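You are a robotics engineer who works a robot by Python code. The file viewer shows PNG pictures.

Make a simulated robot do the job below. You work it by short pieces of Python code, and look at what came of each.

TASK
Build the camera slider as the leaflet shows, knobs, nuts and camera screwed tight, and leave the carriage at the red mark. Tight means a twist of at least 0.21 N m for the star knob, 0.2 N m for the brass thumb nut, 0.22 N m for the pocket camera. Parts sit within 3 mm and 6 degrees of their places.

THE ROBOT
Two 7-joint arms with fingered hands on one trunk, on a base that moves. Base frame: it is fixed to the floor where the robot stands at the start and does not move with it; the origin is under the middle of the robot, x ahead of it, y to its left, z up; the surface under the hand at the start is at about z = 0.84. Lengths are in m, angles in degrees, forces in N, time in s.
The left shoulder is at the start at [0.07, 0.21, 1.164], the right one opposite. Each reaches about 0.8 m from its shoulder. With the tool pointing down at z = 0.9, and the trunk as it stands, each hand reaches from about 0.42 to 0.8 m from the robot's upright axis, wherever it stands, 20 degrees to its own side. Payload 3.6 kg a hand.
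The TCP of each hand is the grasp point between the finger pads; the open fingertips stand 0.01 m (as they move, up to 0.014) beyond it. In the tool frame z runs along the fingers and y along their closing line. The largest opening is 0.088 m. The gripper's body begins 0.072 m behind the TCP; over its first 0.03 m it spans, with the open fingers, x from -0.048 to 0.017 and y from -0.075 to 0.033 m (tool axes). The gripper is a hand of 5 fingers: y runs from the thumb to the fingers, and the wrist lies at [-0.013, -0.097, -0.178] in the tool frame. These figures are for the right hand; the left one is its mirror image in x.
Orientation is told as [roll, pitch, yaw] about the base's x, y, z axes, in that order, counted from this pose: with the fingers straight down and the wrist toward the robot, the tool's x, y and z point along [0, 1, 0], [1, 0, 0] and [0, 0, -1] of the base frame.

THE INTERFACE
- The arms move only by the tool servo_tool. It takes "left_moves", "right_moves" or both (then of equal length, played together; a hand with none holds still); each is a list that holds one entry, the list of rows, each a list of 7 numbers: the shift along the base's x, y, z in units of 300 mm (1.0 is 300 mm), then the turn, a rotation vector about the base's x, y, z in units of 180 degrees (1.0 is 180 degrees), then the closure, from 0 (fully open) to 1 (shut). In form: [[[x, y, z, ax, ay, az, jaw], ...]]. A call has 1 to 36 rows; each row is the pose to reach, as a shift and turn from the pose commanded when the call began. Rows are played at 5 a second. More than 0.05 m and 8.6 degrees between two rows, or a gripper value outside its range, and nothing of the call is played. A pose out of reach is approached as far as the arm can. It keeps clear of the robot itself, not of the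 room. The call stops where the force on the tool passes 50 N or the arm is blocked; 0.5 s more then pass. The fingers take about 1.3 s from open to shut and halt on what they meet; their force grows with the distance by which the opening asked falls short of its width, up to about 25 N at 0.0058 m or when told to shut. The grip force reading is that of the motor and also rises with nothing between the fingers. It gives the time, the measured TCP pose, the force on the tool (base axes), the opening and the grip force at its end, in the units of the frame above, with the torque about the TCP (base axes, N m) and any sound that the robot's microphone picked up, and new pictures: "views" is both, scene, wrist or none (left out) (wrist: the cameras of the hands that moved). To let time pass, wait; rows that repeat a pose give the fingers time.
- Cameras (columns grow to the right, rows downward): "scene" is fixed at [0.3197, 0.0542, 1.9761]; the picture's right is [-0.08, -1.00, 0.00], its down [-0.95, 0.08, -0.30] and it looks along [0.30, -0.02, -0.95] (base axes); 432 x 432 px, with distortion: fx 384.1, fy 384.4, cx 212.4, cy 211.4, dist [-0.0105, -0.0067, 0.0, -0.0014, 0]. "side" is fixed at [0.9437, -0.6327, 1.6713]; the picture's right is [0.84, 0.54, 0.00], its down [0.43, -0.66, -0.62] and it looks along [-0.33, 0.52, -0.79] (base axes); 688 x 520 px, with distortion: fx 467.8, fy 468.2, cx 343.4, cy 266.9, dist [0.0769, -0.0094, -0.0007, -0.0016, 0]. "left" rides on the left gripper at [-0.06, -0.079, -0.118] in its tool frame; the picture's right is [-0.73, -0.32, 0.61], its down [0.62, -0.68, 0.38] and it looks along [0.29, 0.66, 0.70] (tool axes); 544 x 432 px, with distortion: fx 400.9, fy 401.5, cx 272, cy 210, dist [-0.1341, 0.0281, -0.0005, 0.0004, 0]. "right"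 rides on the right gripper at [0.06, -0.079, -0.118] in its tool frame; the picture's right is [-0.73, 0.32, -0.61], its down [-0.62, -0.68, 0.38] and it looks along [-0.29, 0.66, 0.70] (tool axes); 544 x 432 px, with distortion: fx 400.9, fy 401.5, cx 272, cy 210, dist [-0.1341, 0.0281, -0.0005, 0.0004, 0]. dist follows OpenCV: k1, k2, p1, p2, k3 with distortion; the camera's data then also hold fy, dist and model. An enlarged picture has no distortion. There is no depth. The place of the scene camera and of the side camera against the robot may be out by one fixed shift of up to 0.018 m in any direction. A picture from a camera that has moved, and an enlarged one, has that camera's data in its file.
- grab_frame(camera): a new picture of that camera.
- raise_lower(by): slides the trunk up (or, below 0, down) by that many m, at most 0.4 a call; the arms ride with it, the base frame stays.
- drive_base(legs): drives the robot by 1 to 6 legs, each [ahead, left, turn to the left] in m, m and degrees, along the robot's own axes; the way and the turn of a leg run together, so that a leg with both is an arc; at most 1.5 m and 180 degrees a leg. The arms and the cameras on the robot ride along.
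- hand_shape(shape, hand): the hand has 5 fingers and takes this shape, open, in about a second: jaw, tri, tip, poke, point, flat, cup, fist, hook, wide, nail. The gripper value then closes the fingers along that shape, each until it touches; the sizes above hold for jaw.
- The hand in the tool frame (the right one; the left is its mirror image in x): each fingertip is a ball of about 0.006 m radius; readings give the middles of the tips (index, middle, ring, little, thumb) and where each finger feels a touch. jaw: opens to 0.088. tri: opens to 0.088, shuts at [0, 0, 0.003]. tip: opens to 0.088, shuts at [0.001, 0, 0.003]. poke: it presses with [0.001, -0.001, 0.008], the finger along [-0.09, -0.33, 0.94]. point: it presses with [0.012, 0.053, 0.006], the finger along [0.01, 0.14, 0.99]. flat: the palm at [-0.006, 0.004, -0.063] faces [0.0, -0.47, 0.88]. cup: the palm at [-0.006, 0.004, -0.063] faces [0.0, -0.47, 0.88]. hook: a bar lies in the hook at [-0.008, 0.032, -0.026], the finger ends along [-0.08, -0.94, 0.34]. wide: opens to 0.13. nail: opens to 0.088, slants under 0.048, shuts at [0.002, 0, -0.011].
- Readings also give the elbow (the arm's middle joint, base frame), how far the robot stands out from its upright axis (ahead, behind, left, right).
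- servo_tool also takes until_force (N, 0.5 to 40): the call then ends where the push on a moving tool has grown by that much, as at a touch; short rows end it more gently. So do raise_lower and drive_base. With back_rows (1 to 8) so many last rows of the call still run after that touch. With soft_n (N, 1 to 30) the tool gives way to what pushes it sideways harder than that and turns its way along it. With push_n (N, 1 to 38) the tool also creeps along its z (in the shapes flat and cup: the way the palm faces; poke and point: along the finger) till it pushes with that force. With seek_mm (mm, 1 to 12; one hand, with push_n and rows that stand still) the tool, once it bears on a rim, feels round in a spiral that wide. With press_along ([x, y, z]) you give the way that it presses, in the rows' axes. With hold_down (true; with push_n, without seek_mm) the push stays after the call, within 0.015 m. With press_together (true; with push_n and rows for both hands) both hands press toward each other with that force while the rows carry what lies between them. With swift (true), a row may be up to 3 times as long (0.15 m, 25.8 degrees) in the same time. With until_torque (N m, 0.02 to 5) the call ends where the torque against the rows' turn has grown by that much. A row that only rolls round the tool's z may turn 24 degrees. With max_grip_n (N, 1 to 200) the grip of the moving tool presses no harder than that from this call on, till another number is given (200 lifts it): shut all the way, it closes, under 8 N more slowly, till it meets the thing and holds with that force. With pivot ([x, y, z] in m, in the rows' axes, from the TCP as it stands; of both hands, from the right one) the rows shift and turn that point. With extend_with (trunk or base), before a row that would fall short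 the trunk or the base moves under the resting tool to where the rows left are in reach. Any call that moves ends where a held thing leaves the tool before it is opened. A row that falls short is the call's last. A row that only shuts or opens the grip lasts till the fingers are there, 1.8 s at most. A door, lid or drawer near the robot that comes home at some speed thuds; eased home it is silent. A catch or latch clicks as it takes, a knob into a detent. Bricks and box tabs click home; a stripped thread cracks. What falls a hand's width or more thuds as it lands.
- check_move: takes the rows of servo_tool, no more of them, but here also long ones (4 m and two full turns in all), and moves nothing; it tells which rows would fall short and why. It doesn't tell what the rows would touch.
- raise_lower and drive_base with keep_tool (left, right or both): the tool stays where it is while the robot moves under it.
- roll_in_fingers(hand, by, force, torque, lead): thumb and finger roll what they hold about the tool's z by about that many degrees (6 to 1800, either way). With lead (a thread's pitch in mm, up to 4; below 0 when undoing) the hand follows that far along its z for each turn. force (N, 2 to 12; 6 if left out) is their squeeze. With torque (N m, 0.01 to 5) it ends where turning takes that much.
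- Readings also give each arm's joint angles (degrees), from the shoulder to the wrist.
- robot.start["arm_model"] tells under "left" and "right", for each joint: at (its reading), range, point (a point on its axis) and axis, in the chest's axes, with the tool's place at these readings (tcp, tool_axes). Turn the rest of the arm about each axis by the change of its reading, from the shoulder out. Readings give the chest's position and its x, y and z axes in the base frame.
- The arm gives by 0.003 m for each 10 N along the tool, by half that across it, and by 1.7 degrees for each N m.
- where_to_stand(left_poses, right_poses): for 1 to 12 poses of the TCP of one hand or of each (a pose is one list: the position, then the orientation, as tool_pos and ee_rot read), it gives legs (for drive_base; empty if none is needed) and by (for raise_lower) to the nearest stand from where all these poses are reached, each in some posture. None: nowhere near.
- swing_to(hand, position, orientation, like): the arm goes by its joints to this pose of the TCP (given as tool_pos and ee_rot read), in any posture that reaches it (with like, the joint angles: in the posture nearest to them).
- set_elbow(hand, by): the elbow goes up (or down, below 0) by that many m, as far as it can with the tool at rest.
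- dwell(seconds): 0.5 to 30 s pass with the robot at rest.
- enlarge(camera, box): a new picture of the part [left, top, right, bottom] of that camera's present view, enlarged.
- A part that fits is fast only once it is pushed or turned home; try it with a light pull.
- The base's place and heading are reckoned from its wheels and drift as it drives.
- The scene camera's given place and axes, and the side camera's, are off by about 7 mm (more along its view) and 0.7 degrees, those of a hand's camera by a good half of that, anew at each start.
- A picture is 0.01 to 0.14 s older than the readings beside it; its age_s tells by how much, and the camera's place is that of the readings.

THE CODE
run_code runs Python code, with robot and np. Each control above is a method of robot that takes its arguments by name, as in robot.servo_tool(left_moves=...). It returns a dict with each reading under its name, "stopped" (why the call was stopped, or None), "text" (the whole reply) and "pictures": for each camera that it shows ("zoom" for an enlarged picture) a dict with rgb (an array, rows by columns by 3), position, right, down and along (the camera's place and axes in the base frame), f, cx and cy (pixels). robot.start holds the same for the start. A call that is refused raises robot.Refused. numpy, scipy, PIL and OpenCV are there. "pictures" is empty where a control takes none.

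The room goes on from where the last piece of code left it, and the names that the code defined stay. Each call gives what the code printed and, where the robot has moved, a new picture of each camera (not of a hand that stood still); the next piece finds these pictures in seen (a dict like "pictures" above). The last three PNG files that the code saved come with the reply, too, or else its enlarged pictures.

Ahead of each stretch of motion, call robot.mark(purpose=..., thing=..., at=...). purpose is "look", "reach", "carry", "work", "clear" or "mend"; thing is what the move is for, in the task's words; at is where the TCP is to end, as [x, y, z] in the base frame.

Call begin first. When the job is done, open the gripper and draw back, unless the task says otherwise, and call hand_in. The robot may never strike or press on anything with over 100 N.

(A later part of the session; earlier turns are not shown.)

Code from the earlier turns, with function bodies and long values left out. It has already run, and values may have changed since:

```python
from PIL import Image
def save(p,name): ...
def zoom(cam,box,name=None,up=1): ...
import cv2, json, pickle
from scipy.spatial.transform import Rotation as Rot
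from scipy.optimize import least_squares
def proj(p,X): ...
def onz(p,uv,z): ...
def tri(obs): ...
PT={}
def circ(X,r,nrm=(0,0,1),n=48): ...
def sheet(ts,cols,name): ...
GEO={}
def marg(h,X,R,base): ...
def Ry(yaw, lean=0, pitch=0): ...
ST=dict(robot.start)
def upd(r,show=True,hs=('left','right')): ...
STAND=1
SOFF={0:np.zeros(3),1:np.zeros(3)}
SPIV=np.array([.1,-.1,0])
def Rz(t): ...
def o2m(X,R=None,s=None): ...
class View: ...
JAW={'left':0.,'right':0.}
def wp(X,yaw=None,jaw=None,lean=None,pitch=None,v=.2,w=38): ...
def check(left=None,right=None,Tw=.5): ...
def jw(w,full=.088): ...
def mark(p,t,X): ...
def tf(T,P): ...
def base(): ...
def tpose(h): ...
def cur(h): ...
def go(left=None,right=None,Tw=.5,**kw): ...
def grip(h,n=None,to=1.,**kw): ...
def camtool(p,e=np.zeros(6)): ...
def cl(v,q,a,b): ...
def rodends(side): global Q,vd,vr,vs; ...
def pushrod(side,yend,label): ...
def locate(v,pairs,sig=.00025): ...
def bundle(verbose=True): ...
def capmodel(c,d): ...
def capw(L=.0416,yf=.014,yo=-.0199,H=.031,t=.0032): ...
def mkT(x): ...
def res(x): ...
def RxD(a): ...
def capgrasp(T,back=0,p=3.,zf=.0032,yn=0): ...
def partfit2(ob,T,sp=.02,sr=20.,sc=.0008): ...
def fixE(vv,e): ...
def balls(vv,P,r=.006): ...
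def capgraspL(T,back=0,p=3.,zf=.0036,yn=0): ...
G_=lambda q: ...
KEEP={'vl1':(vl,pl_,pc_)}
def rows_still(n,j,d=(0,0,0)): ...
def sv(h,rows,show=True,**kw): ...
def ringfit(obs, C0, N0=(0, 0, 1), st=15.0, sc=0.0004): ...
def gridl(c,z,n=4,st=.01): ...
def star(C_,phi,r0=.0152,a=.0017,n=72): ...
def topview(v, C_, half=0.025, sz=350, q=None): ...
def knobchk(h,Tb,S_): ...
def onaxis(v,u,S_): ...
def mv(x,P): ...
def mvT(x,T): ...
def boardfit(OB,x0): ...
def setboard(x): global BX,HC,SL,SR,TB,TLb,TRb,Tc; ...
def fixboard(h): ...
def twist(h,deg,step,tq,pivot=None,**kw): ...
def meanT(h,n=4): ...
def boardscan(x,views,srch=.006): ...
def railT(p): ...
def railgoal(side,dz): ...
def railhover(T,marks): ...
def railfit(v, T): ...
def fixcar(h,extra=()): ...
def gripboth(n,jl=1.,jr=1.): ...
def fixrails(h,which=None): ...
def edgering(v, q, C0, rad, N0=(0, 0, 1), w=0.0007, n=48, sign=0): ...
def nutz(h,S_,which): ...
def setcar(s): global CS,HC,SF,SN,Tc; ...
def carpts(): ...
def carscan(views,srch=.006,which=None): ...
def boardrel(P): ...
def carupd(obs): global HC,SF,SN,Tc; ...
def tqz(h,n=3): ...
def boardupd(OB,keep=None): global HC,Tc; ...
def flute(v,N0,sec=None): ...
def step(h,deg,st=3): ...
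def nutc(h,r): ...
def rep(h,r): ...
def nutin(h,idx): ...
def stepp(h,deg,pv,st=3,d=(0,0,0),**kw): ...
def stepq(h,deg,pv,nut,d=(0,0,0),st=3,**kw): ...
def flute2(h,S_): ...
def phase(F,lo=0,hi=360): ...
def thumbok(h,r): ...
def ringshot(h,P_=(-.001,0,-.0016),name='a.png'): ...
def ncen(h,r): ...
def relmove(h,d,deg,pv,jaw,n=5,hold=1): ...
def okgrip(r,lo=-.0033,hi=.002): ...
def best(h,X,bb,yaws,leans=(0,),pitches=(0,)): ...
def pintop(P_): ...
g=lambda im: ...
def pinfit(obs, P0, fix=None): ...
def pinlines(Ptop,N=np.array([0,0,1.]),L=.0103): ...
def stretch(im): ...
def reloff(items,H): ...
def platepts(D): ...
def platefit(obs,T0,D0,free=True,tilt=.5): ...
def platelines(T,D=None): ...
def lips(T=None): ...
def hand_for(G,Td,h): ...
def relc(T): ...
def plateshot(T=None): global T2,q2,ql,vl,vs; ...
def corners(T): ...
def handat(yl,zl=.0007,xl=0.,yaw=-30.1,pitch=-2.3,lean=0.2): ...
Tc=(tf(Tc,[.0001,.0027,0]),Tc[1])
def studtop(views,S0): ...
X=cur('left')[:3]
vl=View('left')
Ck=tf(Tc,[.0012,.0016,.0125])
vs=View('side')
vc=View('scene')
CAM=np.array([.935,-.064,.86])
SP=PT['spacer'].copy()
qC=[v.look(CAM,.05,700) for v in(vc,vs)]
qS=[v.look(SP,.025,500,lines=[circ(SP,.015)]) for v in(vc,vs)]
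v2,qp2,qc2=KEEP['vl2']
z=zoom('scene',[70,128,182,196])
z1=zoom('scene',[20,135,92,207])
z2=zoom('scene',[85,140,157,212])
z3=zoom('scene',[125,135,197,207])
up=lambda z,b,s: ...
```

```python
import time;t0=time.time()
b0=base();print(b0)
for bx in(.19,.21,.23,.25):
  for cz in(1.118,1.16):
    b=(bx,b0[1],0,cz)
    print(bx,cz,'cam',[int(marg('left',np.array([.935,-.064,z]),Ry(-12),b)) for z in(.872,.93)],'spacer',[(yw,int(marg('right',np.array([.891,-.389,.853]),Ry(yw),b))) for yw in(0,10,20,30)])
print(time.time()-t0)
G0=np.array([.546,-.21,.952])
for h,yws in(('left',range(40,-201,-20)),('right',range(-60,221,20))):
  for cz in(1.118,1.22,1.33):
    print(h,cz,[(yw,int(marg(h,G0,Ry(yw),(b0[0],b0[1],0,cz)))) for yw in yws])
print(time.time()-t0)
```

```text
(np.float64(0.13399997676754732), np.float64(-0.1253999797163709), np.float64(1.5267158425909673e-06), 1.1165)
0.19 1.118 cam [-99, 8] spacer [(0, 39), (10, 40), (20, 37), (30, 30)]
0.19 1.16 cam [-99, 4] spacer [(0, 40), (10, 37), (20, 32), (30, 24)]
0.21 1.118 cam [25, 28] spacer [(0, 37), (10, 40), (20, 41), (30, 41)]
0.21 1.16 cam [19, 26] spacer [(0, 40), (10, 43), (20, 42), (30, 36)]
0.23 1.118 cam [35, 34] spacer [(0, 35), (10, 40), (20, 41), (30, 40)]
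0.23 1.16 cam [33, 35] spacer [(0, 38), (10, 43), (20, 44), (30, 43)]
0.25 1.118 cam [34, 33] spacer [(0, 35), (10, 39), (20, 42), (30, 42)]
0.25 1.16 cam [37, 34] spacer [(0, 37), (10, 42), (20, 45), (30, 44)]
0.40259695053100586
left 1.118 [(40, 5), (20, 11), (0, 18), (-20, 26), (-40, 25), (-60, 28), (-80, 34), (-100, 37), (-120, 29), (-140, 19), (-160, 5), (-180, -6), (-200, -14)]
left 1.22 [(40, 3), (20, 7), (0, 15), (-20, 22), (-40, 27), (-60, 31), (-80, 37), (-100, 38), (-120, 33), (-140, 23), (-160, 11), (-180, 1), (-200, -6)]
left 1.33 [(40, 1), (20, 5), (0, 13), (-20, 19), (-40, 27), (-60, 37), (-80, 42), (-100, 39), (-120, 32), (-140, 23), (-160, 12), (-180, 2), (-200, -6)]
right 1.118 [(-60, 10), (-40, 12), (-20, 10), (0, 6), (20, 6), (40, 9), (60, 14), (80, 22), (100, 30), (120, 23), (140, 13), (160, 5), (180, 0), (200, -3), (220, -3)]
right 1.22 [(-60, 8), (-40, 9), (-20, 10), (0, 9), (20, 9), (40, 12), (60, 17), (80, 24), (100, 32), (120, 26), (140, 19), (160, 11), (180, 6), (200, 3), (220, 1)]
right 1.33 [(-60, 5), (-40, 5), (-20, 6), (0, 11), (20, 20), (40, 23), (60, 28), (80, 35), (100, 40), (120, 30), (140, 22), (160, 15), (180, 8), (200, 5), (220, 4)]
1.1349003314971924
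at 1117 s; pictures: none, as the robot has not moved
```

```python
t0=time.time();res=[]
for h,yws in(('left',np.arange(40,-221,-20)),('right',np.arange(-60,241,20))):
  for bx in(.0,.05,.09,.134,.18):
    for by in((-.125,-.2,-.28) if h=='left' else (-.125,-.05)):
      for cz in(1.118,1.22,1.33,1.42):
        m=np.array([marg(h,G0,Ry(yw),(bx,by,0,cz)) for yw in yws]);w=[m[i:i+10].min() for i in range(len(m)-9)];i=int(np.argmax(w))
        res.append((round(w[i],1),h,bx,by,cz,int(yws[i]),int(yws[i+9])))
res.sort(reverse=True)
for h in('left','right'):
    for a in [x for x in res if x[1]==h][:8]: print(a)
for a in [x for x in res if x[3]==-.125 and x[1]=='left'][:8]: print(a)
print(time.time()-t0, GEO['left']['rg'])
```

```text
(np.float64(14.6), 'left', 0.18, -0.28, 1.42, 0, -180)
(np.float64(13.4), 'left', 0.134, -0.2, 1.22, 20, -160)
(np.float64(13.4), 'left', 0.134, -0.2, 1.118, 40, -140)
(np.float64(12.0), 'left', 0.09, -0.2, 1.118, 40, -140)
(np.float64(11.8), 'left', 0.09, -0.2, 1.22, 40, -140)
(np.float64(10.7), 'left', 0.05, -0.2, 1.22, 40, -140)
(np.float64(10.5), 'left', 0.18, -0.2, 1.22, 20, -160)
(np.float64(10.3), 'left', 0.09, -0.28, 1.33, 20, -160)
(np.float64(14.8), 'right', 0.18, -0.05, 1.42, 0, 180)
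(np.float64(14.3), 'right', 0.18, -0.125, 1.42, 0, 180)
(np.float64(12.2), 'right', 0.134, -0.05, 1.42, -20, 160)
(np.float64(10.0), 'right', 0.18, -0.125, 1.33, 20, 200)
(np.float64(10.0), 'right', 0.05, -0.125, 1.33, -40, 140)
(np.float64(9.7), 'right', 0.134, -0.125, 1.42, 0, 180)
(np.float64(9.7), 'right', 0.09, -0.125, 1.33, -20, 160)
(np.float64(9.5), 'right', 0.09, -0.125, 1.118, -60, 120)
(np.float64(10.2), 'left', 0.18, -0.125, 1.118, 20, -160)
(np.float64(8.5), 'left', 0.18, -0.125, 1.33, 0, -180)
(np.float64(8.5), 'left', 0.18, -0.125, 1.22, 0, -180)
(np.float64(7.7), 'left', 0.134, -0.125, 1.22, 20, -160)
(np.float64(5.9), 'left', 0.134, -0.125, 1.42, 20, -160)
(np.float64(5.6), 'left', 0.134, -0.125, 1.33, 20, -160)
(np.float64(5.6), 'left', 0.134, -0.125, 1.118, 40, -140)
(np.float64(5.4), 'left', 0.18, -0.125, 1.42, 0, -180)
9.594249725341797 [[ -66.  170.]
 [ -23.  147.]
 [-147.  147.]
 [   2.  144.]
 [-164.  164.]
 [ -81.   81.]
 [-172.  172.]]
at 1117 s; pictures: none, as the robot has not moved
```

```python
def campts(D):
    L,W_,H=D[:3]
    d={a+b+c_:[sx*L,sy*W_,z] for a,z in(('t',H),('b',0)) for b,sx in(('F',1),('N',-1)) for c_,sy in(('L',1),('R',-1))}
    d['btn']=[D[3],0,H+.002];return d
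def camfit(obs,T0,D0,free=True,tilt=.5,sc=.0008,quiet=False):
    def mk(x): return (T0[0]+x[:3],Rot.from_rotvec(x[3:6]).as_matrix()@T0[1]),np.array(D0)+x[6:10]
    def res(x):
        T,D=mk(x);P_=campts(D);out=[]
        for k,(v,q,dd) in enumerate(obs):
            sh=x[10+3*k:13+3*k]
            for n,uv in dd.items():
                X_=tf(T,P_[n])-sh;px=q['f']/np.dot(X_-q['position'],q['along']);out+=list((proj(q,X_)-uv)/px*1e3)
        return np.array(out)
    sg=np.r_[[.02]*3,[np.radians(tilt)]*2,.5,[.003 if free else 1e-6]*4,np.concatenate([[sc if v.cam in('left','right') else .0003]*3 for v,_,_ in obs])]
    s=least_squares(lambda x:np.r_[res(x)/.2,x/sg],np.zeros(len(sg)),x_scale=1e-3);T,D=mk(s.x)
    print('camera',T[0].round(4),'yaw',np.degrees(np.arctan2(T[1][1,0],T[1][0,0])).round(2),'normal',T[1][:,2].round(3),'D',(D*1e3).round(2),'rms',res(s.x).std().round(2),'cam',(s.x[10:]*1e3).round(1))
    return T,D,s.x[10:].reshape(-1,3)
def camlines(T):
    P_={n:tf(T,p) for n,p in campts(DC).items()};L_=lambda *n:np.array([P_[a] for a in n])
    return [L_('tFL','tFR','tNR','tNL','tFL'),L_('bFL','bFR','bNR','bNL','bFL')]+[L_('t'+a,'b'+a) for a in('FL','FR','NL','NR')]+[circ(P_['btn'],.005,T[1][:,2])]
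TK,DC,_=camfit([(vc,qC[0],dict(tFL=(277,79),tFR=(499,104),tNR=(455,465),tNL=(231,443),bNL=(221,577),bNR=(439,602),btn=(379,165))),(vs,qC[1],dict(tNL=(281,91),tFL=(627,335),tFR=(499,473),tNR=(155,223),bNR=(93,375),bFR=(428,620),btn=(488,339)))],(np.array([.935,-.064,.841]),Rz(np.radians(-12))),[.0295,.0155,.04,.018])
Lc,e=tri([(qC[0],(525,408)),(qC[1],(203,410))]);print('lens front centre local',((Lc-TK[0])@TK[1]*1e3).round(1),e)
print('table far edge',[onz(vc.c(vc.full),uv,.841).round(3) for uv in((232,106),(330,95))])
Image.fromarray(vc.full['rgb'].astype(np.uint8)).resize((1296,1296),Image.LANCZOS).save('a.png')
for b in((.134,-.2,0,1.118),(.15,-.2,0,1.118),(.15,-.2,0,1.2)):
    print(b,'L',[(yw,int(marg('left',G0,Ry(yw),b))) for yw in range(50,-181,-20)])
    print('   R spacer',[(yw,int(marg('right',G0-[0,0,.025],Ry(yw),b))) for yw in(41,60,86,110,131)],'knob',[(yw,int(marg('right',np.array([.53,-.374,.92]),Ry(yw),b))) for yw in(30,60,90)])
print(SPIV,SOFF,STAND,ST['stands out'])
```

```text
camera [ 0.9357 -0.0652  0.8406] yaw -12.39 normal [-0.002  0.001  1.   ] D [28.73 15.73 40.63 15.79] rms 0.1 cam [ 0.1  0.1  0.  -0.1 -0.1 -0. ]
lens front centre local [ -9.2 -24.7  23.5] [0.04, 0.04]
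table far edge [array([ 1.039, -0.08 ,  0.841]), array([ 1.053, -0.416,  0.841])]
(0.134, -0.2, 0, 1.118) L [(50, 10), (30, 16), (10, 19), (-10, 16), (-30, 15), (-50, 17), (-70, 23), (-90, 30), (-110, 32), (-130, 23), (-150, 12), (-170, 2)]
   R spacer [(41, 14), (60, 18), (86, 27), (110, 32), (131, 23)] knob [(30, 2), (60, 12), (90, 23)]
(0.15, -0.2, 0, 1.118) L [(50, 10), (30, 16), (10, 17), (-10, 13), (-30, 12), (-50, 14), (-70, 19), (-90, 27), (-110, 34), (-130, 25), (-150, 15), (-170, 4)]
   R spacer [(41, 11), (60, 15), (86, 24), (110, 33), (131, 24)] knob [(30, -99), (60, 8), (90, 19)]
(0.15, -0.2, 0, 1.2) L [(50, 8), (30, 12), (10, 15), (-10, 15), (-30, 14), (-50, 16), (-70, 21), (-90, 28), (-110, 36), (-130, 28), (-150, 19), (-170, 10)]
   R spacer [(41, 14), (60, 18), (86, 27), (110, 36), (131, 27)] knob [(30, 3), (60, 12), (90, 23)]
[ 0.1 -0.1  0. ] {0: array([ 0.0016, -0.0023, -0.001 ]), 1: array([-0.,  0.,  0.])} 1 [0.582, 0.267, 0.34, 0.556]
at 1117 s; pictures: a.png
```

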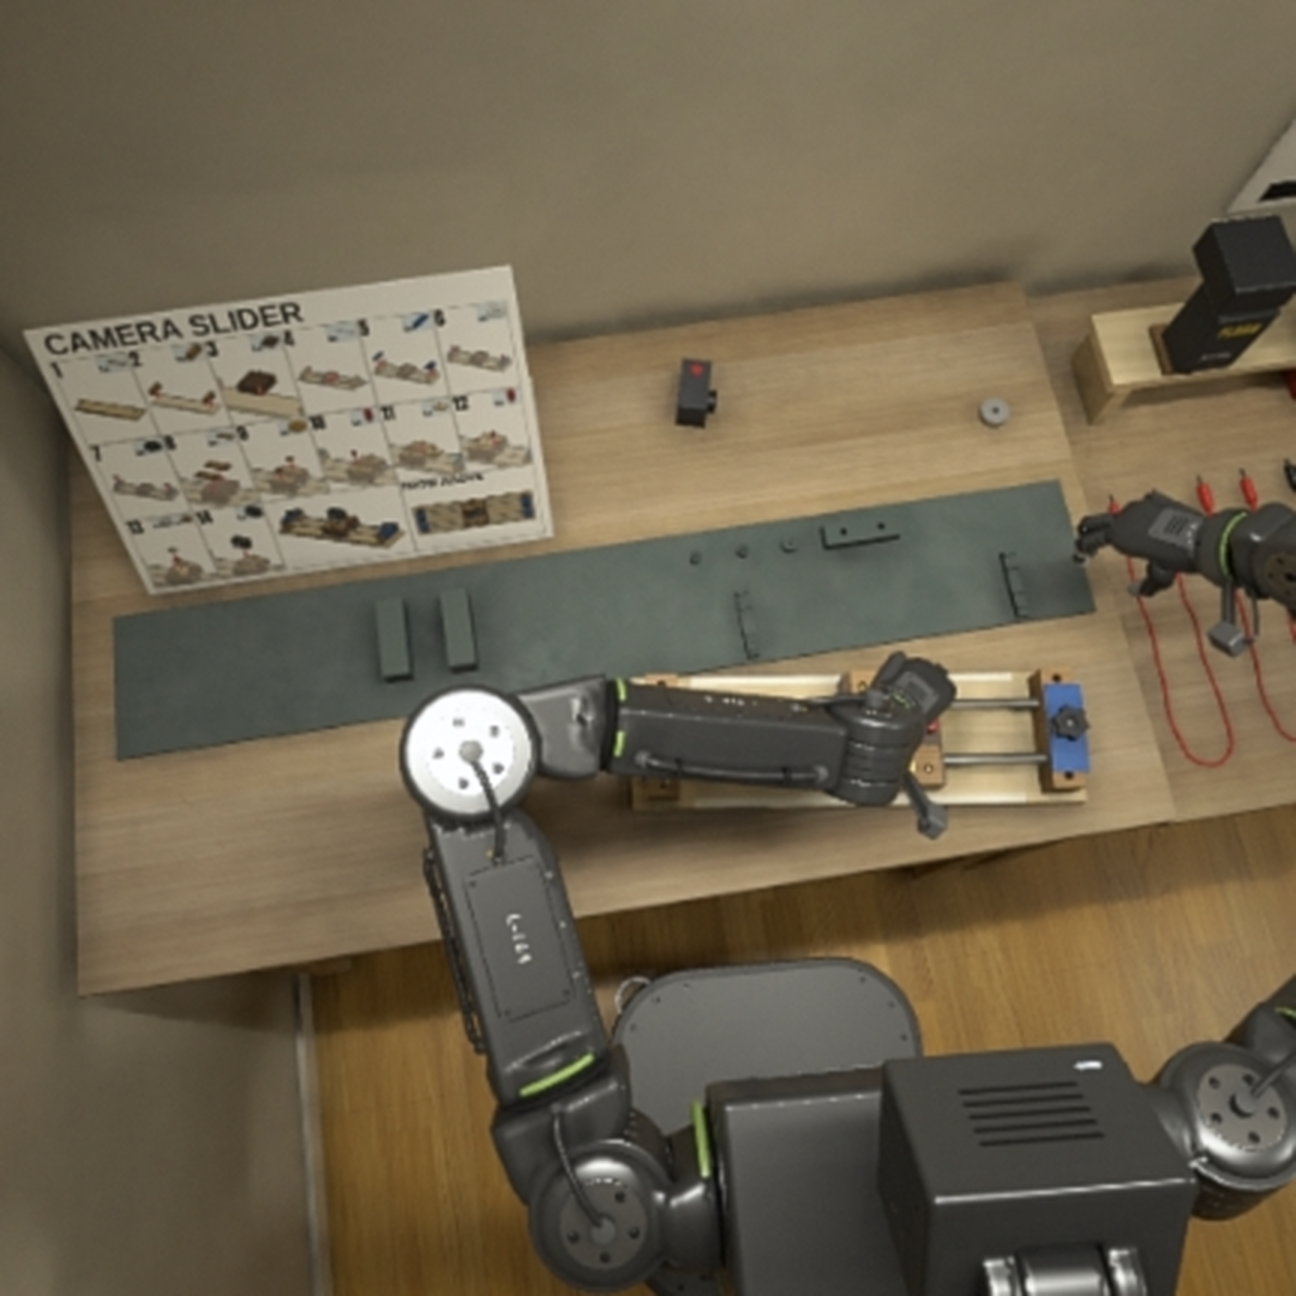

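```python
DX=.086
XK=tf(TK,[0,0,.0406-.010]);XS=np.array([SP[0],SP[1],.8523])
X=cur('left')[:3]
mark('reach','grey spacer and pocket camera',XS)
WL=[wp(X+[.02,.01,.02],v=.12),wp([.70,-.12,.965],yaw=-28,jaw=jw(.06)),wp([XK[0]-DX-.006,XK[1],.92],yaw=-12.4,jaw=jw(.076))]
WRr=[wp([XS[0]-DX-.004,XS[1],.892],yaw=18,jaw=jw(.043),v=.13)]
check(left=WL,right=WRr)
r=go(left=WL,right=WRr)
r=robot.drive_base(legs=[[DX,0,0]]);upd(r);print(ST['robot x, y, heading'],ST['chest position'])
STAND=2;SOFF[2]=np.zeros(3)
vl=View('left');vr=View('right');vs=View('side');vc=View('scene')
ql=vl.look(tf(TK,[0,0,.025]),.05,800,lines=camlines(TK));qr=vr.look(SP,.03,800,lines=[circ(SP,.015),circ(SP,.0035),circ(SP-[0,0,.0103],.015)])
sheet([g(ql['rgb']),g(qr['rgb'])],2,'a.png')
```

```text
12 rows: every row is in reach
left fingertips at the last pose, as now bent (base frame): [[0.867, -0.077, 0.917], [0.871, -0.063, 0.917], [0.842, -0.043, 0.967], [0.843, -0.034, 0.972], [0.818, -0.059, 0.917]]
right fingertips at the last pose, as now bent (base frame): [[0.823, -0.374, 0.887], [0.827, -0.388, 0.888], [0.802, -0.411, 0.937], [0.804, -0.42, 0.943], [0.775, -0.397, 0.888]]
t 1119.9 stopped: None
  left [0.8433, -0.0643, 0.9201] [0.2, 0.1, -12.2] F [0.0, 0.5, 0.5] T [0.01, 0.01, 0.03] w 0.0756 g 0.0 q [92.9, 13.9, -101.3, 54.1, 77.7, -51.1, 35.8]
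  right [0.801, -0.3888, 0.8907] [-0.6, 0.2, 18.0] F [-0.1, 0.3, -0.2] T [0.01, 0.01, -0.01] w 0.0419 g 0.0 q [69.2, 42.5, -63.2, 71.6, 66.6, -59.9, 7.2]
   | left joints allow a turn about the tool's z of: [40.0, -50.0]
   | right joints allow a turn about the tool's z of: [100.0, -50.0]
t 1121.5 stopped: None
  left [0.9325, -0.0653, 0.9186] [0.1, 0.1, -12.3] F [0.8, -0.4, 0.2] T [0.0, -0.04, 0.02] w 0.0756 g 0.0 q [92.9, 14.0, -101.4, 54.2, 77.5, -51.1, 36.0]
  right [0.8881, -0.39, 0.8894] [-0.5, 0.2, 18.0] F [-0.4, 0.5, 0.0] T [-0.05, 0.02, -0.01] w 0.0419 g 0.0 q [69.3, 42.4, -63.2, 71.5, 66.7, -59.9, 7.1]
[0.2194, -0.1248, -0.2] [0.2237, -0.1241, 1.1208]
at 1122 s; pictures: scene, right, left, side, a.png
```

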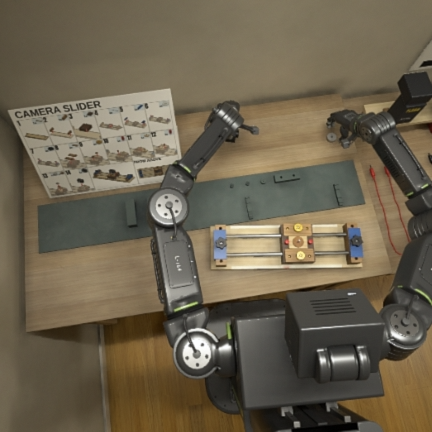

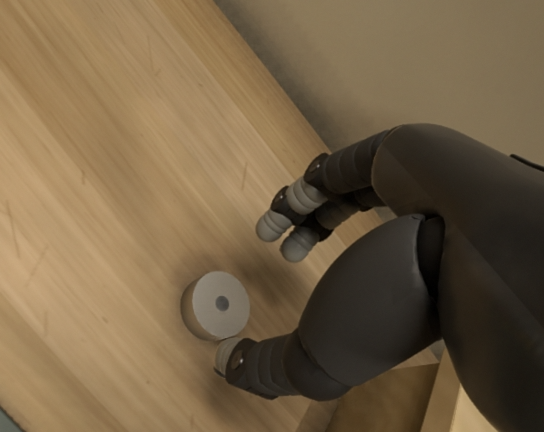

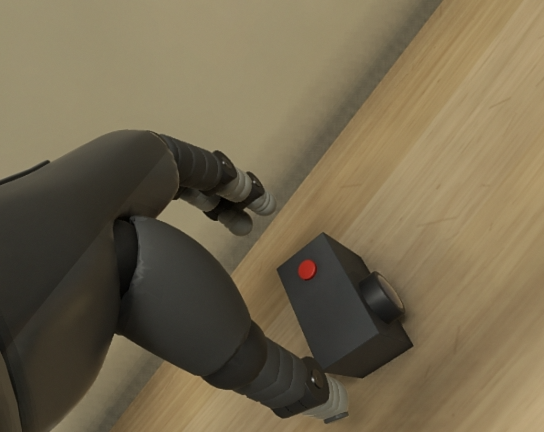

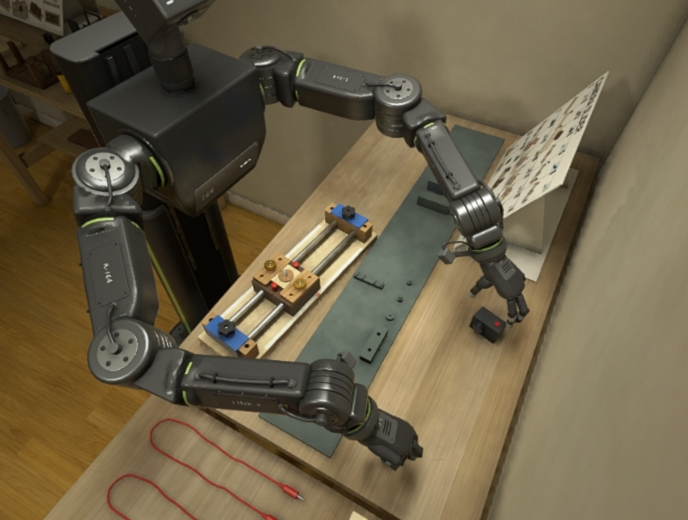

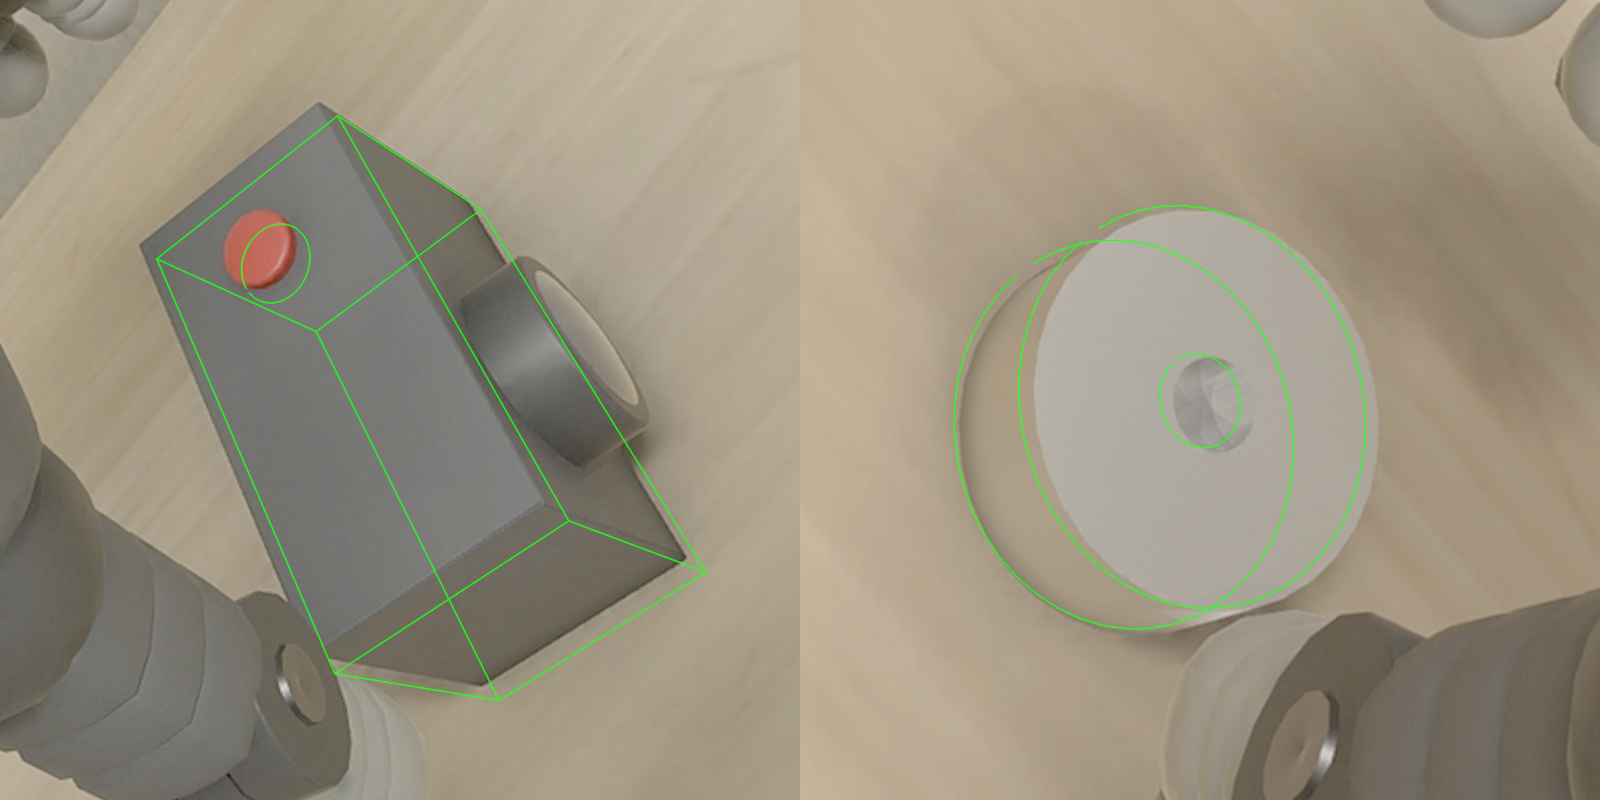

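```python
P_=campts(DC)
locate(vl,[(tf(TK,P_[n]),vl.tov(ql,uv)) for n,uv in dict(tFL=(139,246),tFR=(319,102),tNR=(543,501),bNR=(686,557),bNL=(482,686),btn=(259,247)).items()])
f=vr.fit(SP,.015,.003);print(f[1:3],(onz(vr.c(),f[0],SP[2])-SP)*1e3)
locate(vr,[(SP,f[0]),(SP,f[0])])
print(carscan((vs,vc),.003,which=(2,3,4,5)))
S3=tf(Tc,[.0008,.0016,.0297]);qS3=[v.look(S3,.012,500,lines=[circ(S3,.002)]) for v in(vs,vc)];KEEP['stud']=((vs,vc),qS3)
sheet([g(q['rgb']) for q in qS3],2,'b.png')
r=go(left=[wp(XK+[0,0,.02],v=.06,lean=0,pitch=0),wp(XK,v=.04,jaw=jw(.072))],right=[wp(XS+[0,0,.016],v=.06,lean=0,pitch=0),wp(XS+[0,0,.001],v=.03,jaw=jw(.04))],until_force=5)
vl=View('left');vr=View('right')
ql=vl.look(tf(TK,[0,0,.03]),.05,800,lines=camlines(TK));qr=vr.look(SP,.03,800,lines=[circ(SP,.015),circ(SP,.0035),circ(SP-[0,0,.0103],.015)])
sheet([g(ql['rgb']),g(qr['rgb'])],2,'a.png')
```

```text
res mm [[0.11, -0.1], [0.07, -0.02], [0.32, 0.19], [0.03, -0.05], [-0.16, -0.08], [-0.26, 0.19]]
left true-read [-1.9  1.5 -1.3] true [ 0.9306 -0.0638  0.9173]
(np.float64(0.014933333333333333), np.float32(1.383015)) [ 0.7569 -0.9944  0.    ]
res mm [[-0.03, -0.01], [-0.03, -0.01]]
right true-read [-1.   1.5 -1.3] true [ 0.8871 -0.3885  0.8881]
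[('side', 2, array([ 0.7, -0. ]), np.float32(3.2)), ('side', 3, array([-0.4,  0.2]), np.float32(3.2)), ('side', 4, array([0.1, 0.3]), np.float32(3.3)), ('side', 5, array([0.2, 0.2]), np.float32(3.5)), ('scene', 2, array([0.2, 0.4]), np.float32(3.3)), ('scene', 3, array([-0.7,  0.6]), np.float32(3.7)), ('scene', 4, array([-0.1,  0.5]), np.float32(3.7)), ('scene', 5, array([-0. ,  0.4]), np.float32(3.7))]
t 1124.9 stopped: None
  left [0.9339, -0.0667, 0.8729] [0.2, 0.0, -12.3] F [0.3, -0.3, 0.0] T [0.0, 0.02, 0.02] w 0.0721 g 0.0 q [87.8, 11.9, -101.5, 50.0, 75.0, -47.1, 35.6]
  right [0.8926, -0.3891, 0.8556] [0.1, -0.1, 17.8] F [0.1, 0.6, 0.0] T [0.0, 0.0, 0.04] w 0.0408 g 0.0 q [66.2, 40.7, -63.2, 67.9, 66.3, -55.7, 5.1]
   | left joints allow a turn about the tool's z of: [30.0, -50.0]
   | right joints allow a turn about the tool's z of: [100.0, -40.0]
at 1125 s; pictures: scene, right, left, side, c.png, b.png, a.png
```

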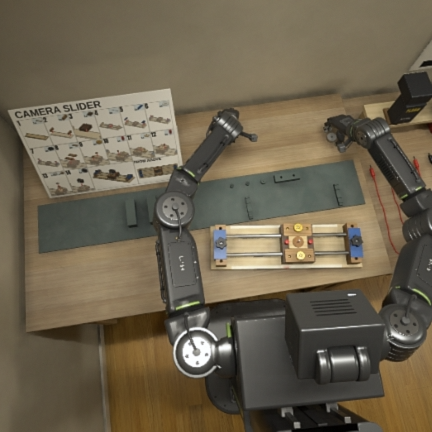

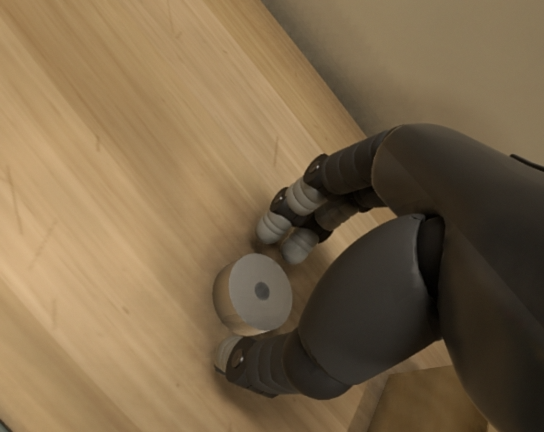

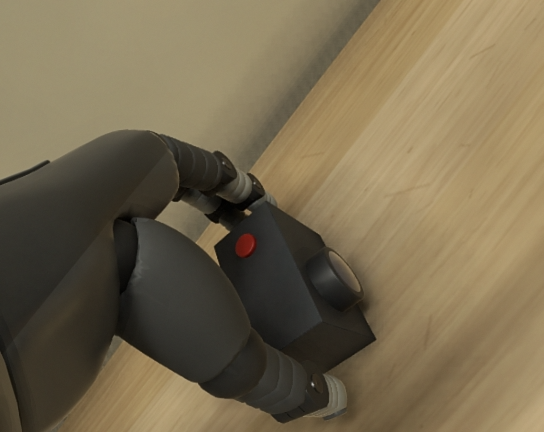

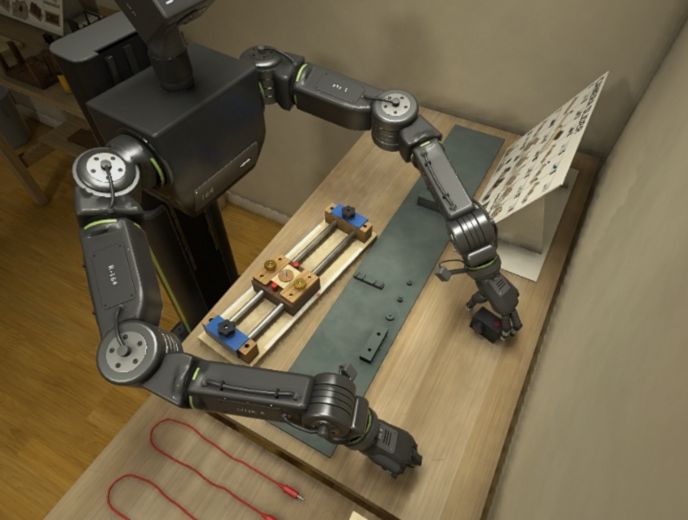

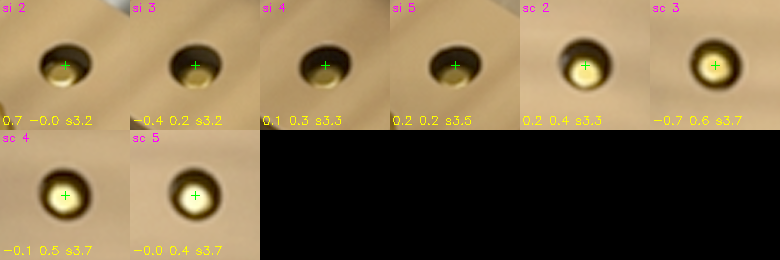

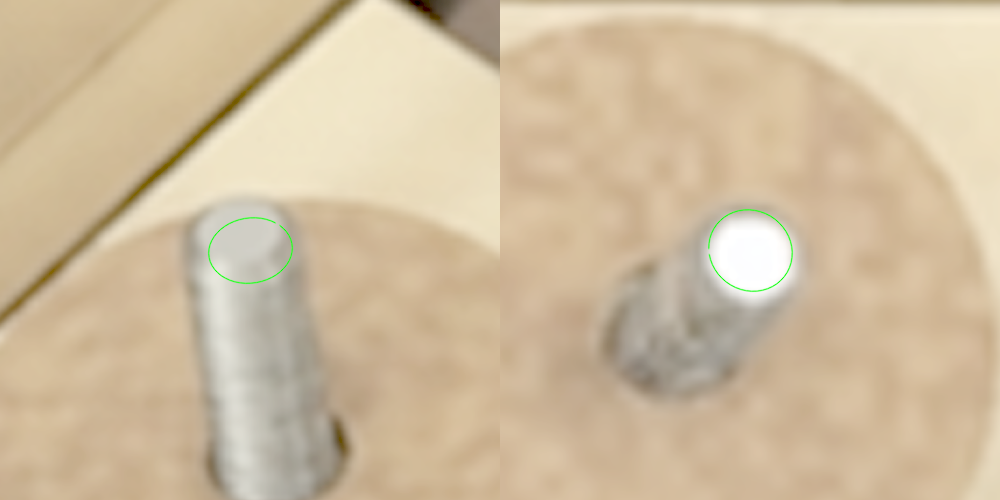

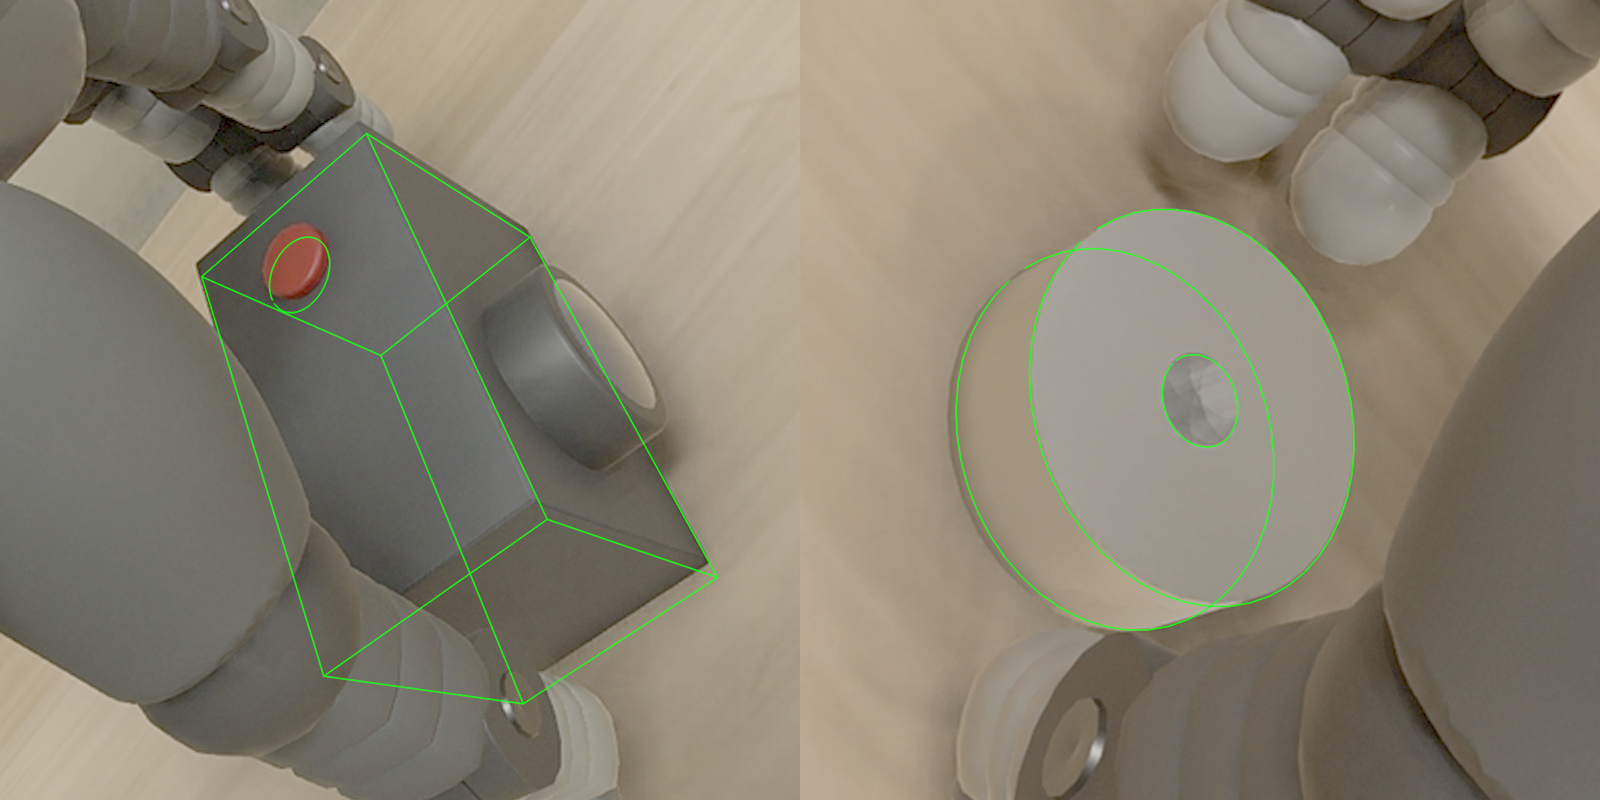

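```python
S3,e=tri([(qS3[0],(243,233)),(qS3[1],(251,254))]);print('stud top',S3,e,((S3-Tc[0])@Tc[1]*1e3).round(1))
locate(vl,[(tf(TK,P_[n]),vl.tov(ql,uv)) for n,uv in dict(tFL=(196,264),tFR=(360,118),tNR=(534,496),bNR=(709,563),btn=(295,260)).items()])
f=vr.fit(SP,.015,.003);locate(vr,[(SP,f[0]),(SP,f[0])])
for h,P in(('left',tf(TK,[0,0,DC[2]])),('right',SP)):
    X,R=tpose(h);print(h,'part top in tool',((P-X)@R*1e3).round(1),(np.array(ST[h+'_fingertips'])[[0,1,4]]*1e3).round(1).tolist())
```

```text
stud top [ 0.5458 -0.2108  0.9276] [0.04, 0.04] [ 0.4  1.7 30.6]
res mm [[-0.0, -0.12], [-0.01, 0.21], [0.41, 0.39], [0.05, -0.2], [-0.31, -0.04]]
left true-read [-0.4  1.5 -1.4] true [ 0.9335 -0.0652  0.8715]
res mm [[-0.0, 0.01], [-0.0, 0.01]]
right true-read [-1.5  0.3 -1.6] true [ 0.8911 -0.3888  0.854 ]
left part top in tool [ 0.5  2.1 -9.7] [[-7.0, 41.7, 2.9], [8.5, 41.8, 2.7], [-0.4, -43.4, 1.7]]
right part top in tool [-0.   0.2  2.7] [[7.8, 25.8, 4.1], [-7.1, 25.9, 3.1], [0.1, -26.7, 2.5]]
at 1125 s; pictures: none, as the robot has not moved
```

```python
Xl,Rl=tpose('left');Xr,Rr=tpose('right')
r=go(left=[wp(Xl+Rl@np.array([0,.0028,.0005]),v=.01)],right=[wp(Xr+[0,0,-.0022],v=.008)],until_force=4)
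r=grip('right',5)
r=grip('left',12)
vl=View('left');vr=View('right')
ql=vl.look(tf(TK,[0,0,.03]),.05,800,lines=camlines(TK));qr=vr.look(SP,.03,800,lines=[circ(SP,.015),circ(SP,.0035),circ(SP-[0,0,.0103],.015)])
sheet([g(ql['rgb']),g(qr['rgb'])],2,'a.png')
```

```text
t 1126.0 stopped: None
  left [0.9379, -0.0668, 0.8732] [0.0, 0.0, -12.2] F [0.6, 0.7, 0.1] T [-0.02, 0.02, 0.01] w 0.0721 g 0.0 q [87.5, 11.1, -101.1, 48.2, 75.6, -47.1, 34.4]
  right [0.892, -0.3902, 0.8543] [0.1, -0.1, 17.8] F [-0.1, 1.0, -0.6] T [-0.04, -0.01, -0.04] w 0.0408 g 0.0 q [65.9, 40.6, -63.2, 67.7, 66.2, -55.5, 5.1]
   | left joints allow a turn about the tool's z of: [30.0, -40.0]
   | right joints allow a turn about the tool's z of: [100.0, -40.0]
t 1127.6 stopped: None
  right [0.8922, -0.39, 0.8544] [0.1, -0.1, 17.8] F [-0.1, -0.1, 0.1] T [-0.01, 0.0, 0.01] w 0.0215 g 5.0 q [66.0, 40.6, -63.2, 67.7, 66.2, -55.5, 5.1]
   | left_mean force: [-0.11, -0.28, 0.06]
   | right_mean force: [0.05, 0.1, 0.3]
   | right_touch: [[0.0072, 0.0124, 0.0034], [-0.005, 0.0134, 0.0034], -, -, [0.0006, -0.015, 0.0025]]
   | right joints allow a turn about the tool's z of: [100.0, -40.0]
   tips [[0.0077, 0.0158, 0.0039], [-0.0085, 0.0166, 0.0028], [-0.0209, -0.0063, -0.0517], [-0.0295, -0.0068, -0.0567], [-0.0002, -0.019, 0.0028]]
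t 1129.2 stopped: None
  left [0.938, -0.0667, 0.8732] [0.0, 0.0, -12.2] F [0.5, -0.4, 0.3] T [0.02, -0.03, -0.02] w 0.0528 g 12.8 q [87.5, 11.1, -101.2, 48.2, 75.5, -47.1, 34.4]
   | left_mean force: [-0.08, 0.24, -0.04]
   | left_touch: [[-0.0078, 0.0305, 0.004], [0.0066, 0.0301, 0.0034], -, -, [0.0005, -0.0276, 0.0021]]
   | right_mean force: [0.02, 0.12, 0.11]
   | right_touch: [[0.0064, 0.0121, 0.0026], [-0.005, 0.0132, 0.0033], -, -, [0.001, -0.0155, 0.0031]]
   | left joints allow a turn about the tool's z of: [30.0, -40.0]
   tips [[-0.008, 0.0333, 0.0037], [0.0068, 0.0321, 0.0027], [0.0207, -0.0064, -0.0511], [0.0306, -0.0063, -0.0557], [0.0002, -0.0323, 0.0029]]
at 1129 s; pictures: scene, right, left, side, a.png
```

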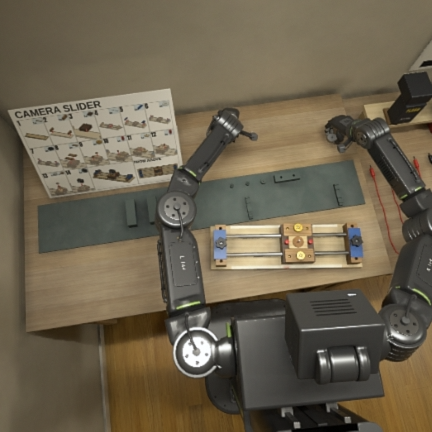

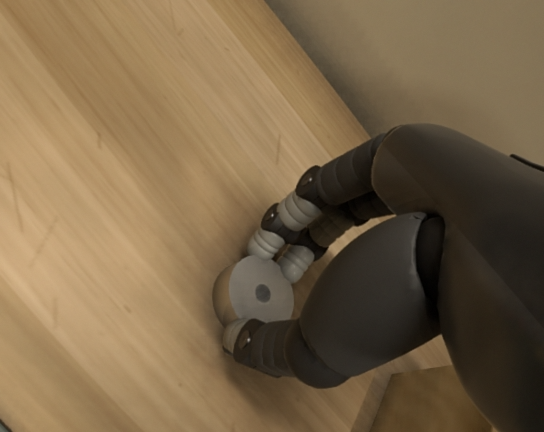

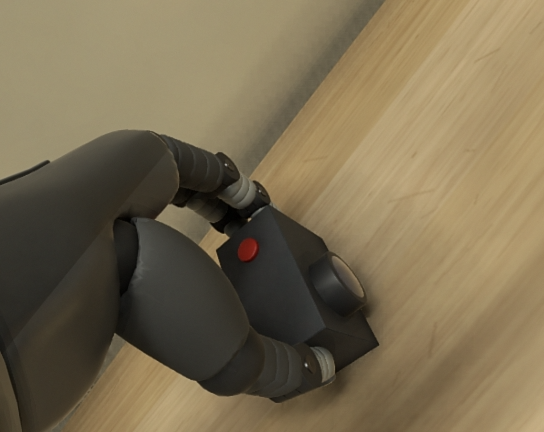

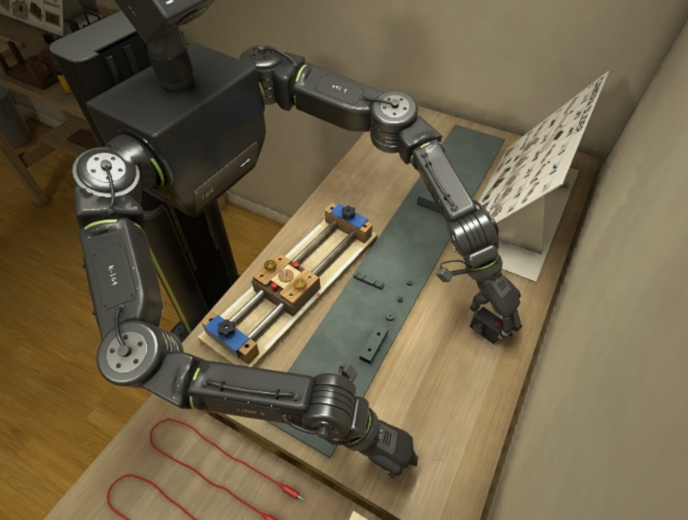

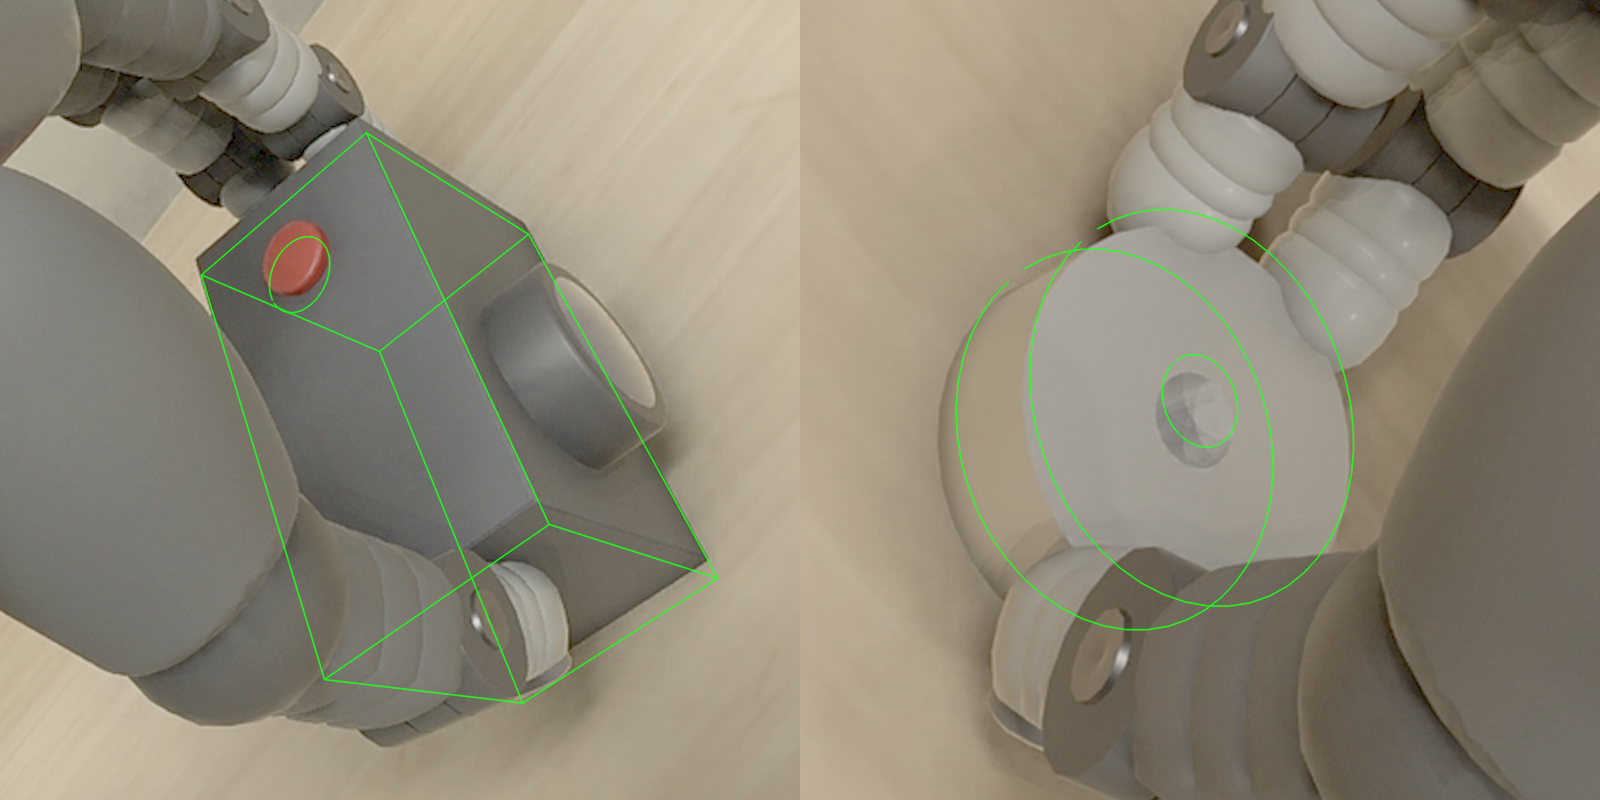

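```python
Xl=cur('left')[:3];Xr=cur('right')[:3]
mark('carry','grey spacer',S3)
r=go(left=[wp(Xl+[0,0,.012],v=.03),wp(Xl+[-.04,.02,.11],v=.12)],right=[wp(Xr+[0,0,.012],v=.03),wp(Xr+[-.04,.04,.11],v=.12,yaw=30)])
print(r.get('left_touch'),r.get('right_touch'),np.array(ST['right_fingertips'])[[0,1,4]]*1e3)
vl=View('left');vr=View('right');vs=View('side');vc=View('scene')
Xc,Rc=o2m(*camtool(vl.virt));GK=(np.array([.0,.0005,.0311]),Ry(-12.2).T@TK[1]);T2=(Xc+Rc@GK[0],Rc@GK[1])
Xc2,Rc2=o2m(*camtool(vr.virt));spT=np.array([0,-.001,.0015]);Cs=Xc2+Rc2@spT
ql=vl.look(tf(T2,[0,0,.025]),.045,700,lines=camlines(T2));q2=vs.look(tf(T2,[0,0,.022]),.045,700,lines=camlines(T2))
ls=[circ(Cs,.015),circ(Cs,.0035),circ(Cs-[0,0,.011],.015)]
qr=vr.look(Cs-[0,0,.003],.025,700,lines=ls);q3=vs.look(Cs-[0,0,.003],.025,700,lines=ls)
sheet([g(ql['rgb']),g(q2['rgb'])],2,'a.png');sheet([g(qr['rgb']),g(q3['rgb'])],2,'b.png')
```

```text
t 1131.7 stopped: None
  left [0.8979, -0.0456, 0.9846] [0.0, 0.0, -12.2] F [0.5, 0.2, -1.6] T [0.0, -0.02, -0.01] w 0.0529 g 12.1 q [99.1, 23.1, -98.9, 70.3, 75.9, -58.2, 41.6]
  right [0.8516, -0.3502, 0.9627] [-0.1, -0.1, 30.1] F [-0.4, -0.4, 0.1] T [0.01, 0.06, 0.0] w 0.0223 g 4.9 q [72.5, 44.8, -59.4, 82.4, 73.5, -68.6, 1.8]
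   | left_touch: [[-0.0079, 0.0291, 0.0039], [0.0071, 0.0298, 0.0031], -, -, [-0.0001, -0.0285, 0.0028]]
   | right_touch: [[0.0074, 0.0115, 0.0039], [-0.0057, 0.0132, 0.0032], -, -, [0.0006, -0.0152, 0.0015]]
   | left joints allow a turn about the tool's z of: [60.0, -70.0]
   | right joints allow a turn about the tool's z of: [110.0, -50.0]
[[-0.0079, 0.0291, 0.0039], [0.0071, 0.0298, 0.0031], None, None, [-0.0001, -0.0285, 0.0028]] [[0.0074, 0.0115, 0.0039], [-0.0057, 0.0132, 0.0032], None, None, [0.0006, -0.0152, 0.0015]] [[  6.7  15.9   4.2]
 [ -7.2  15.8   3.3]
 [ -0.2 -20.    1.5]]
at 1132 s; pictures: scene, right, left, side, a.png, b.png
```

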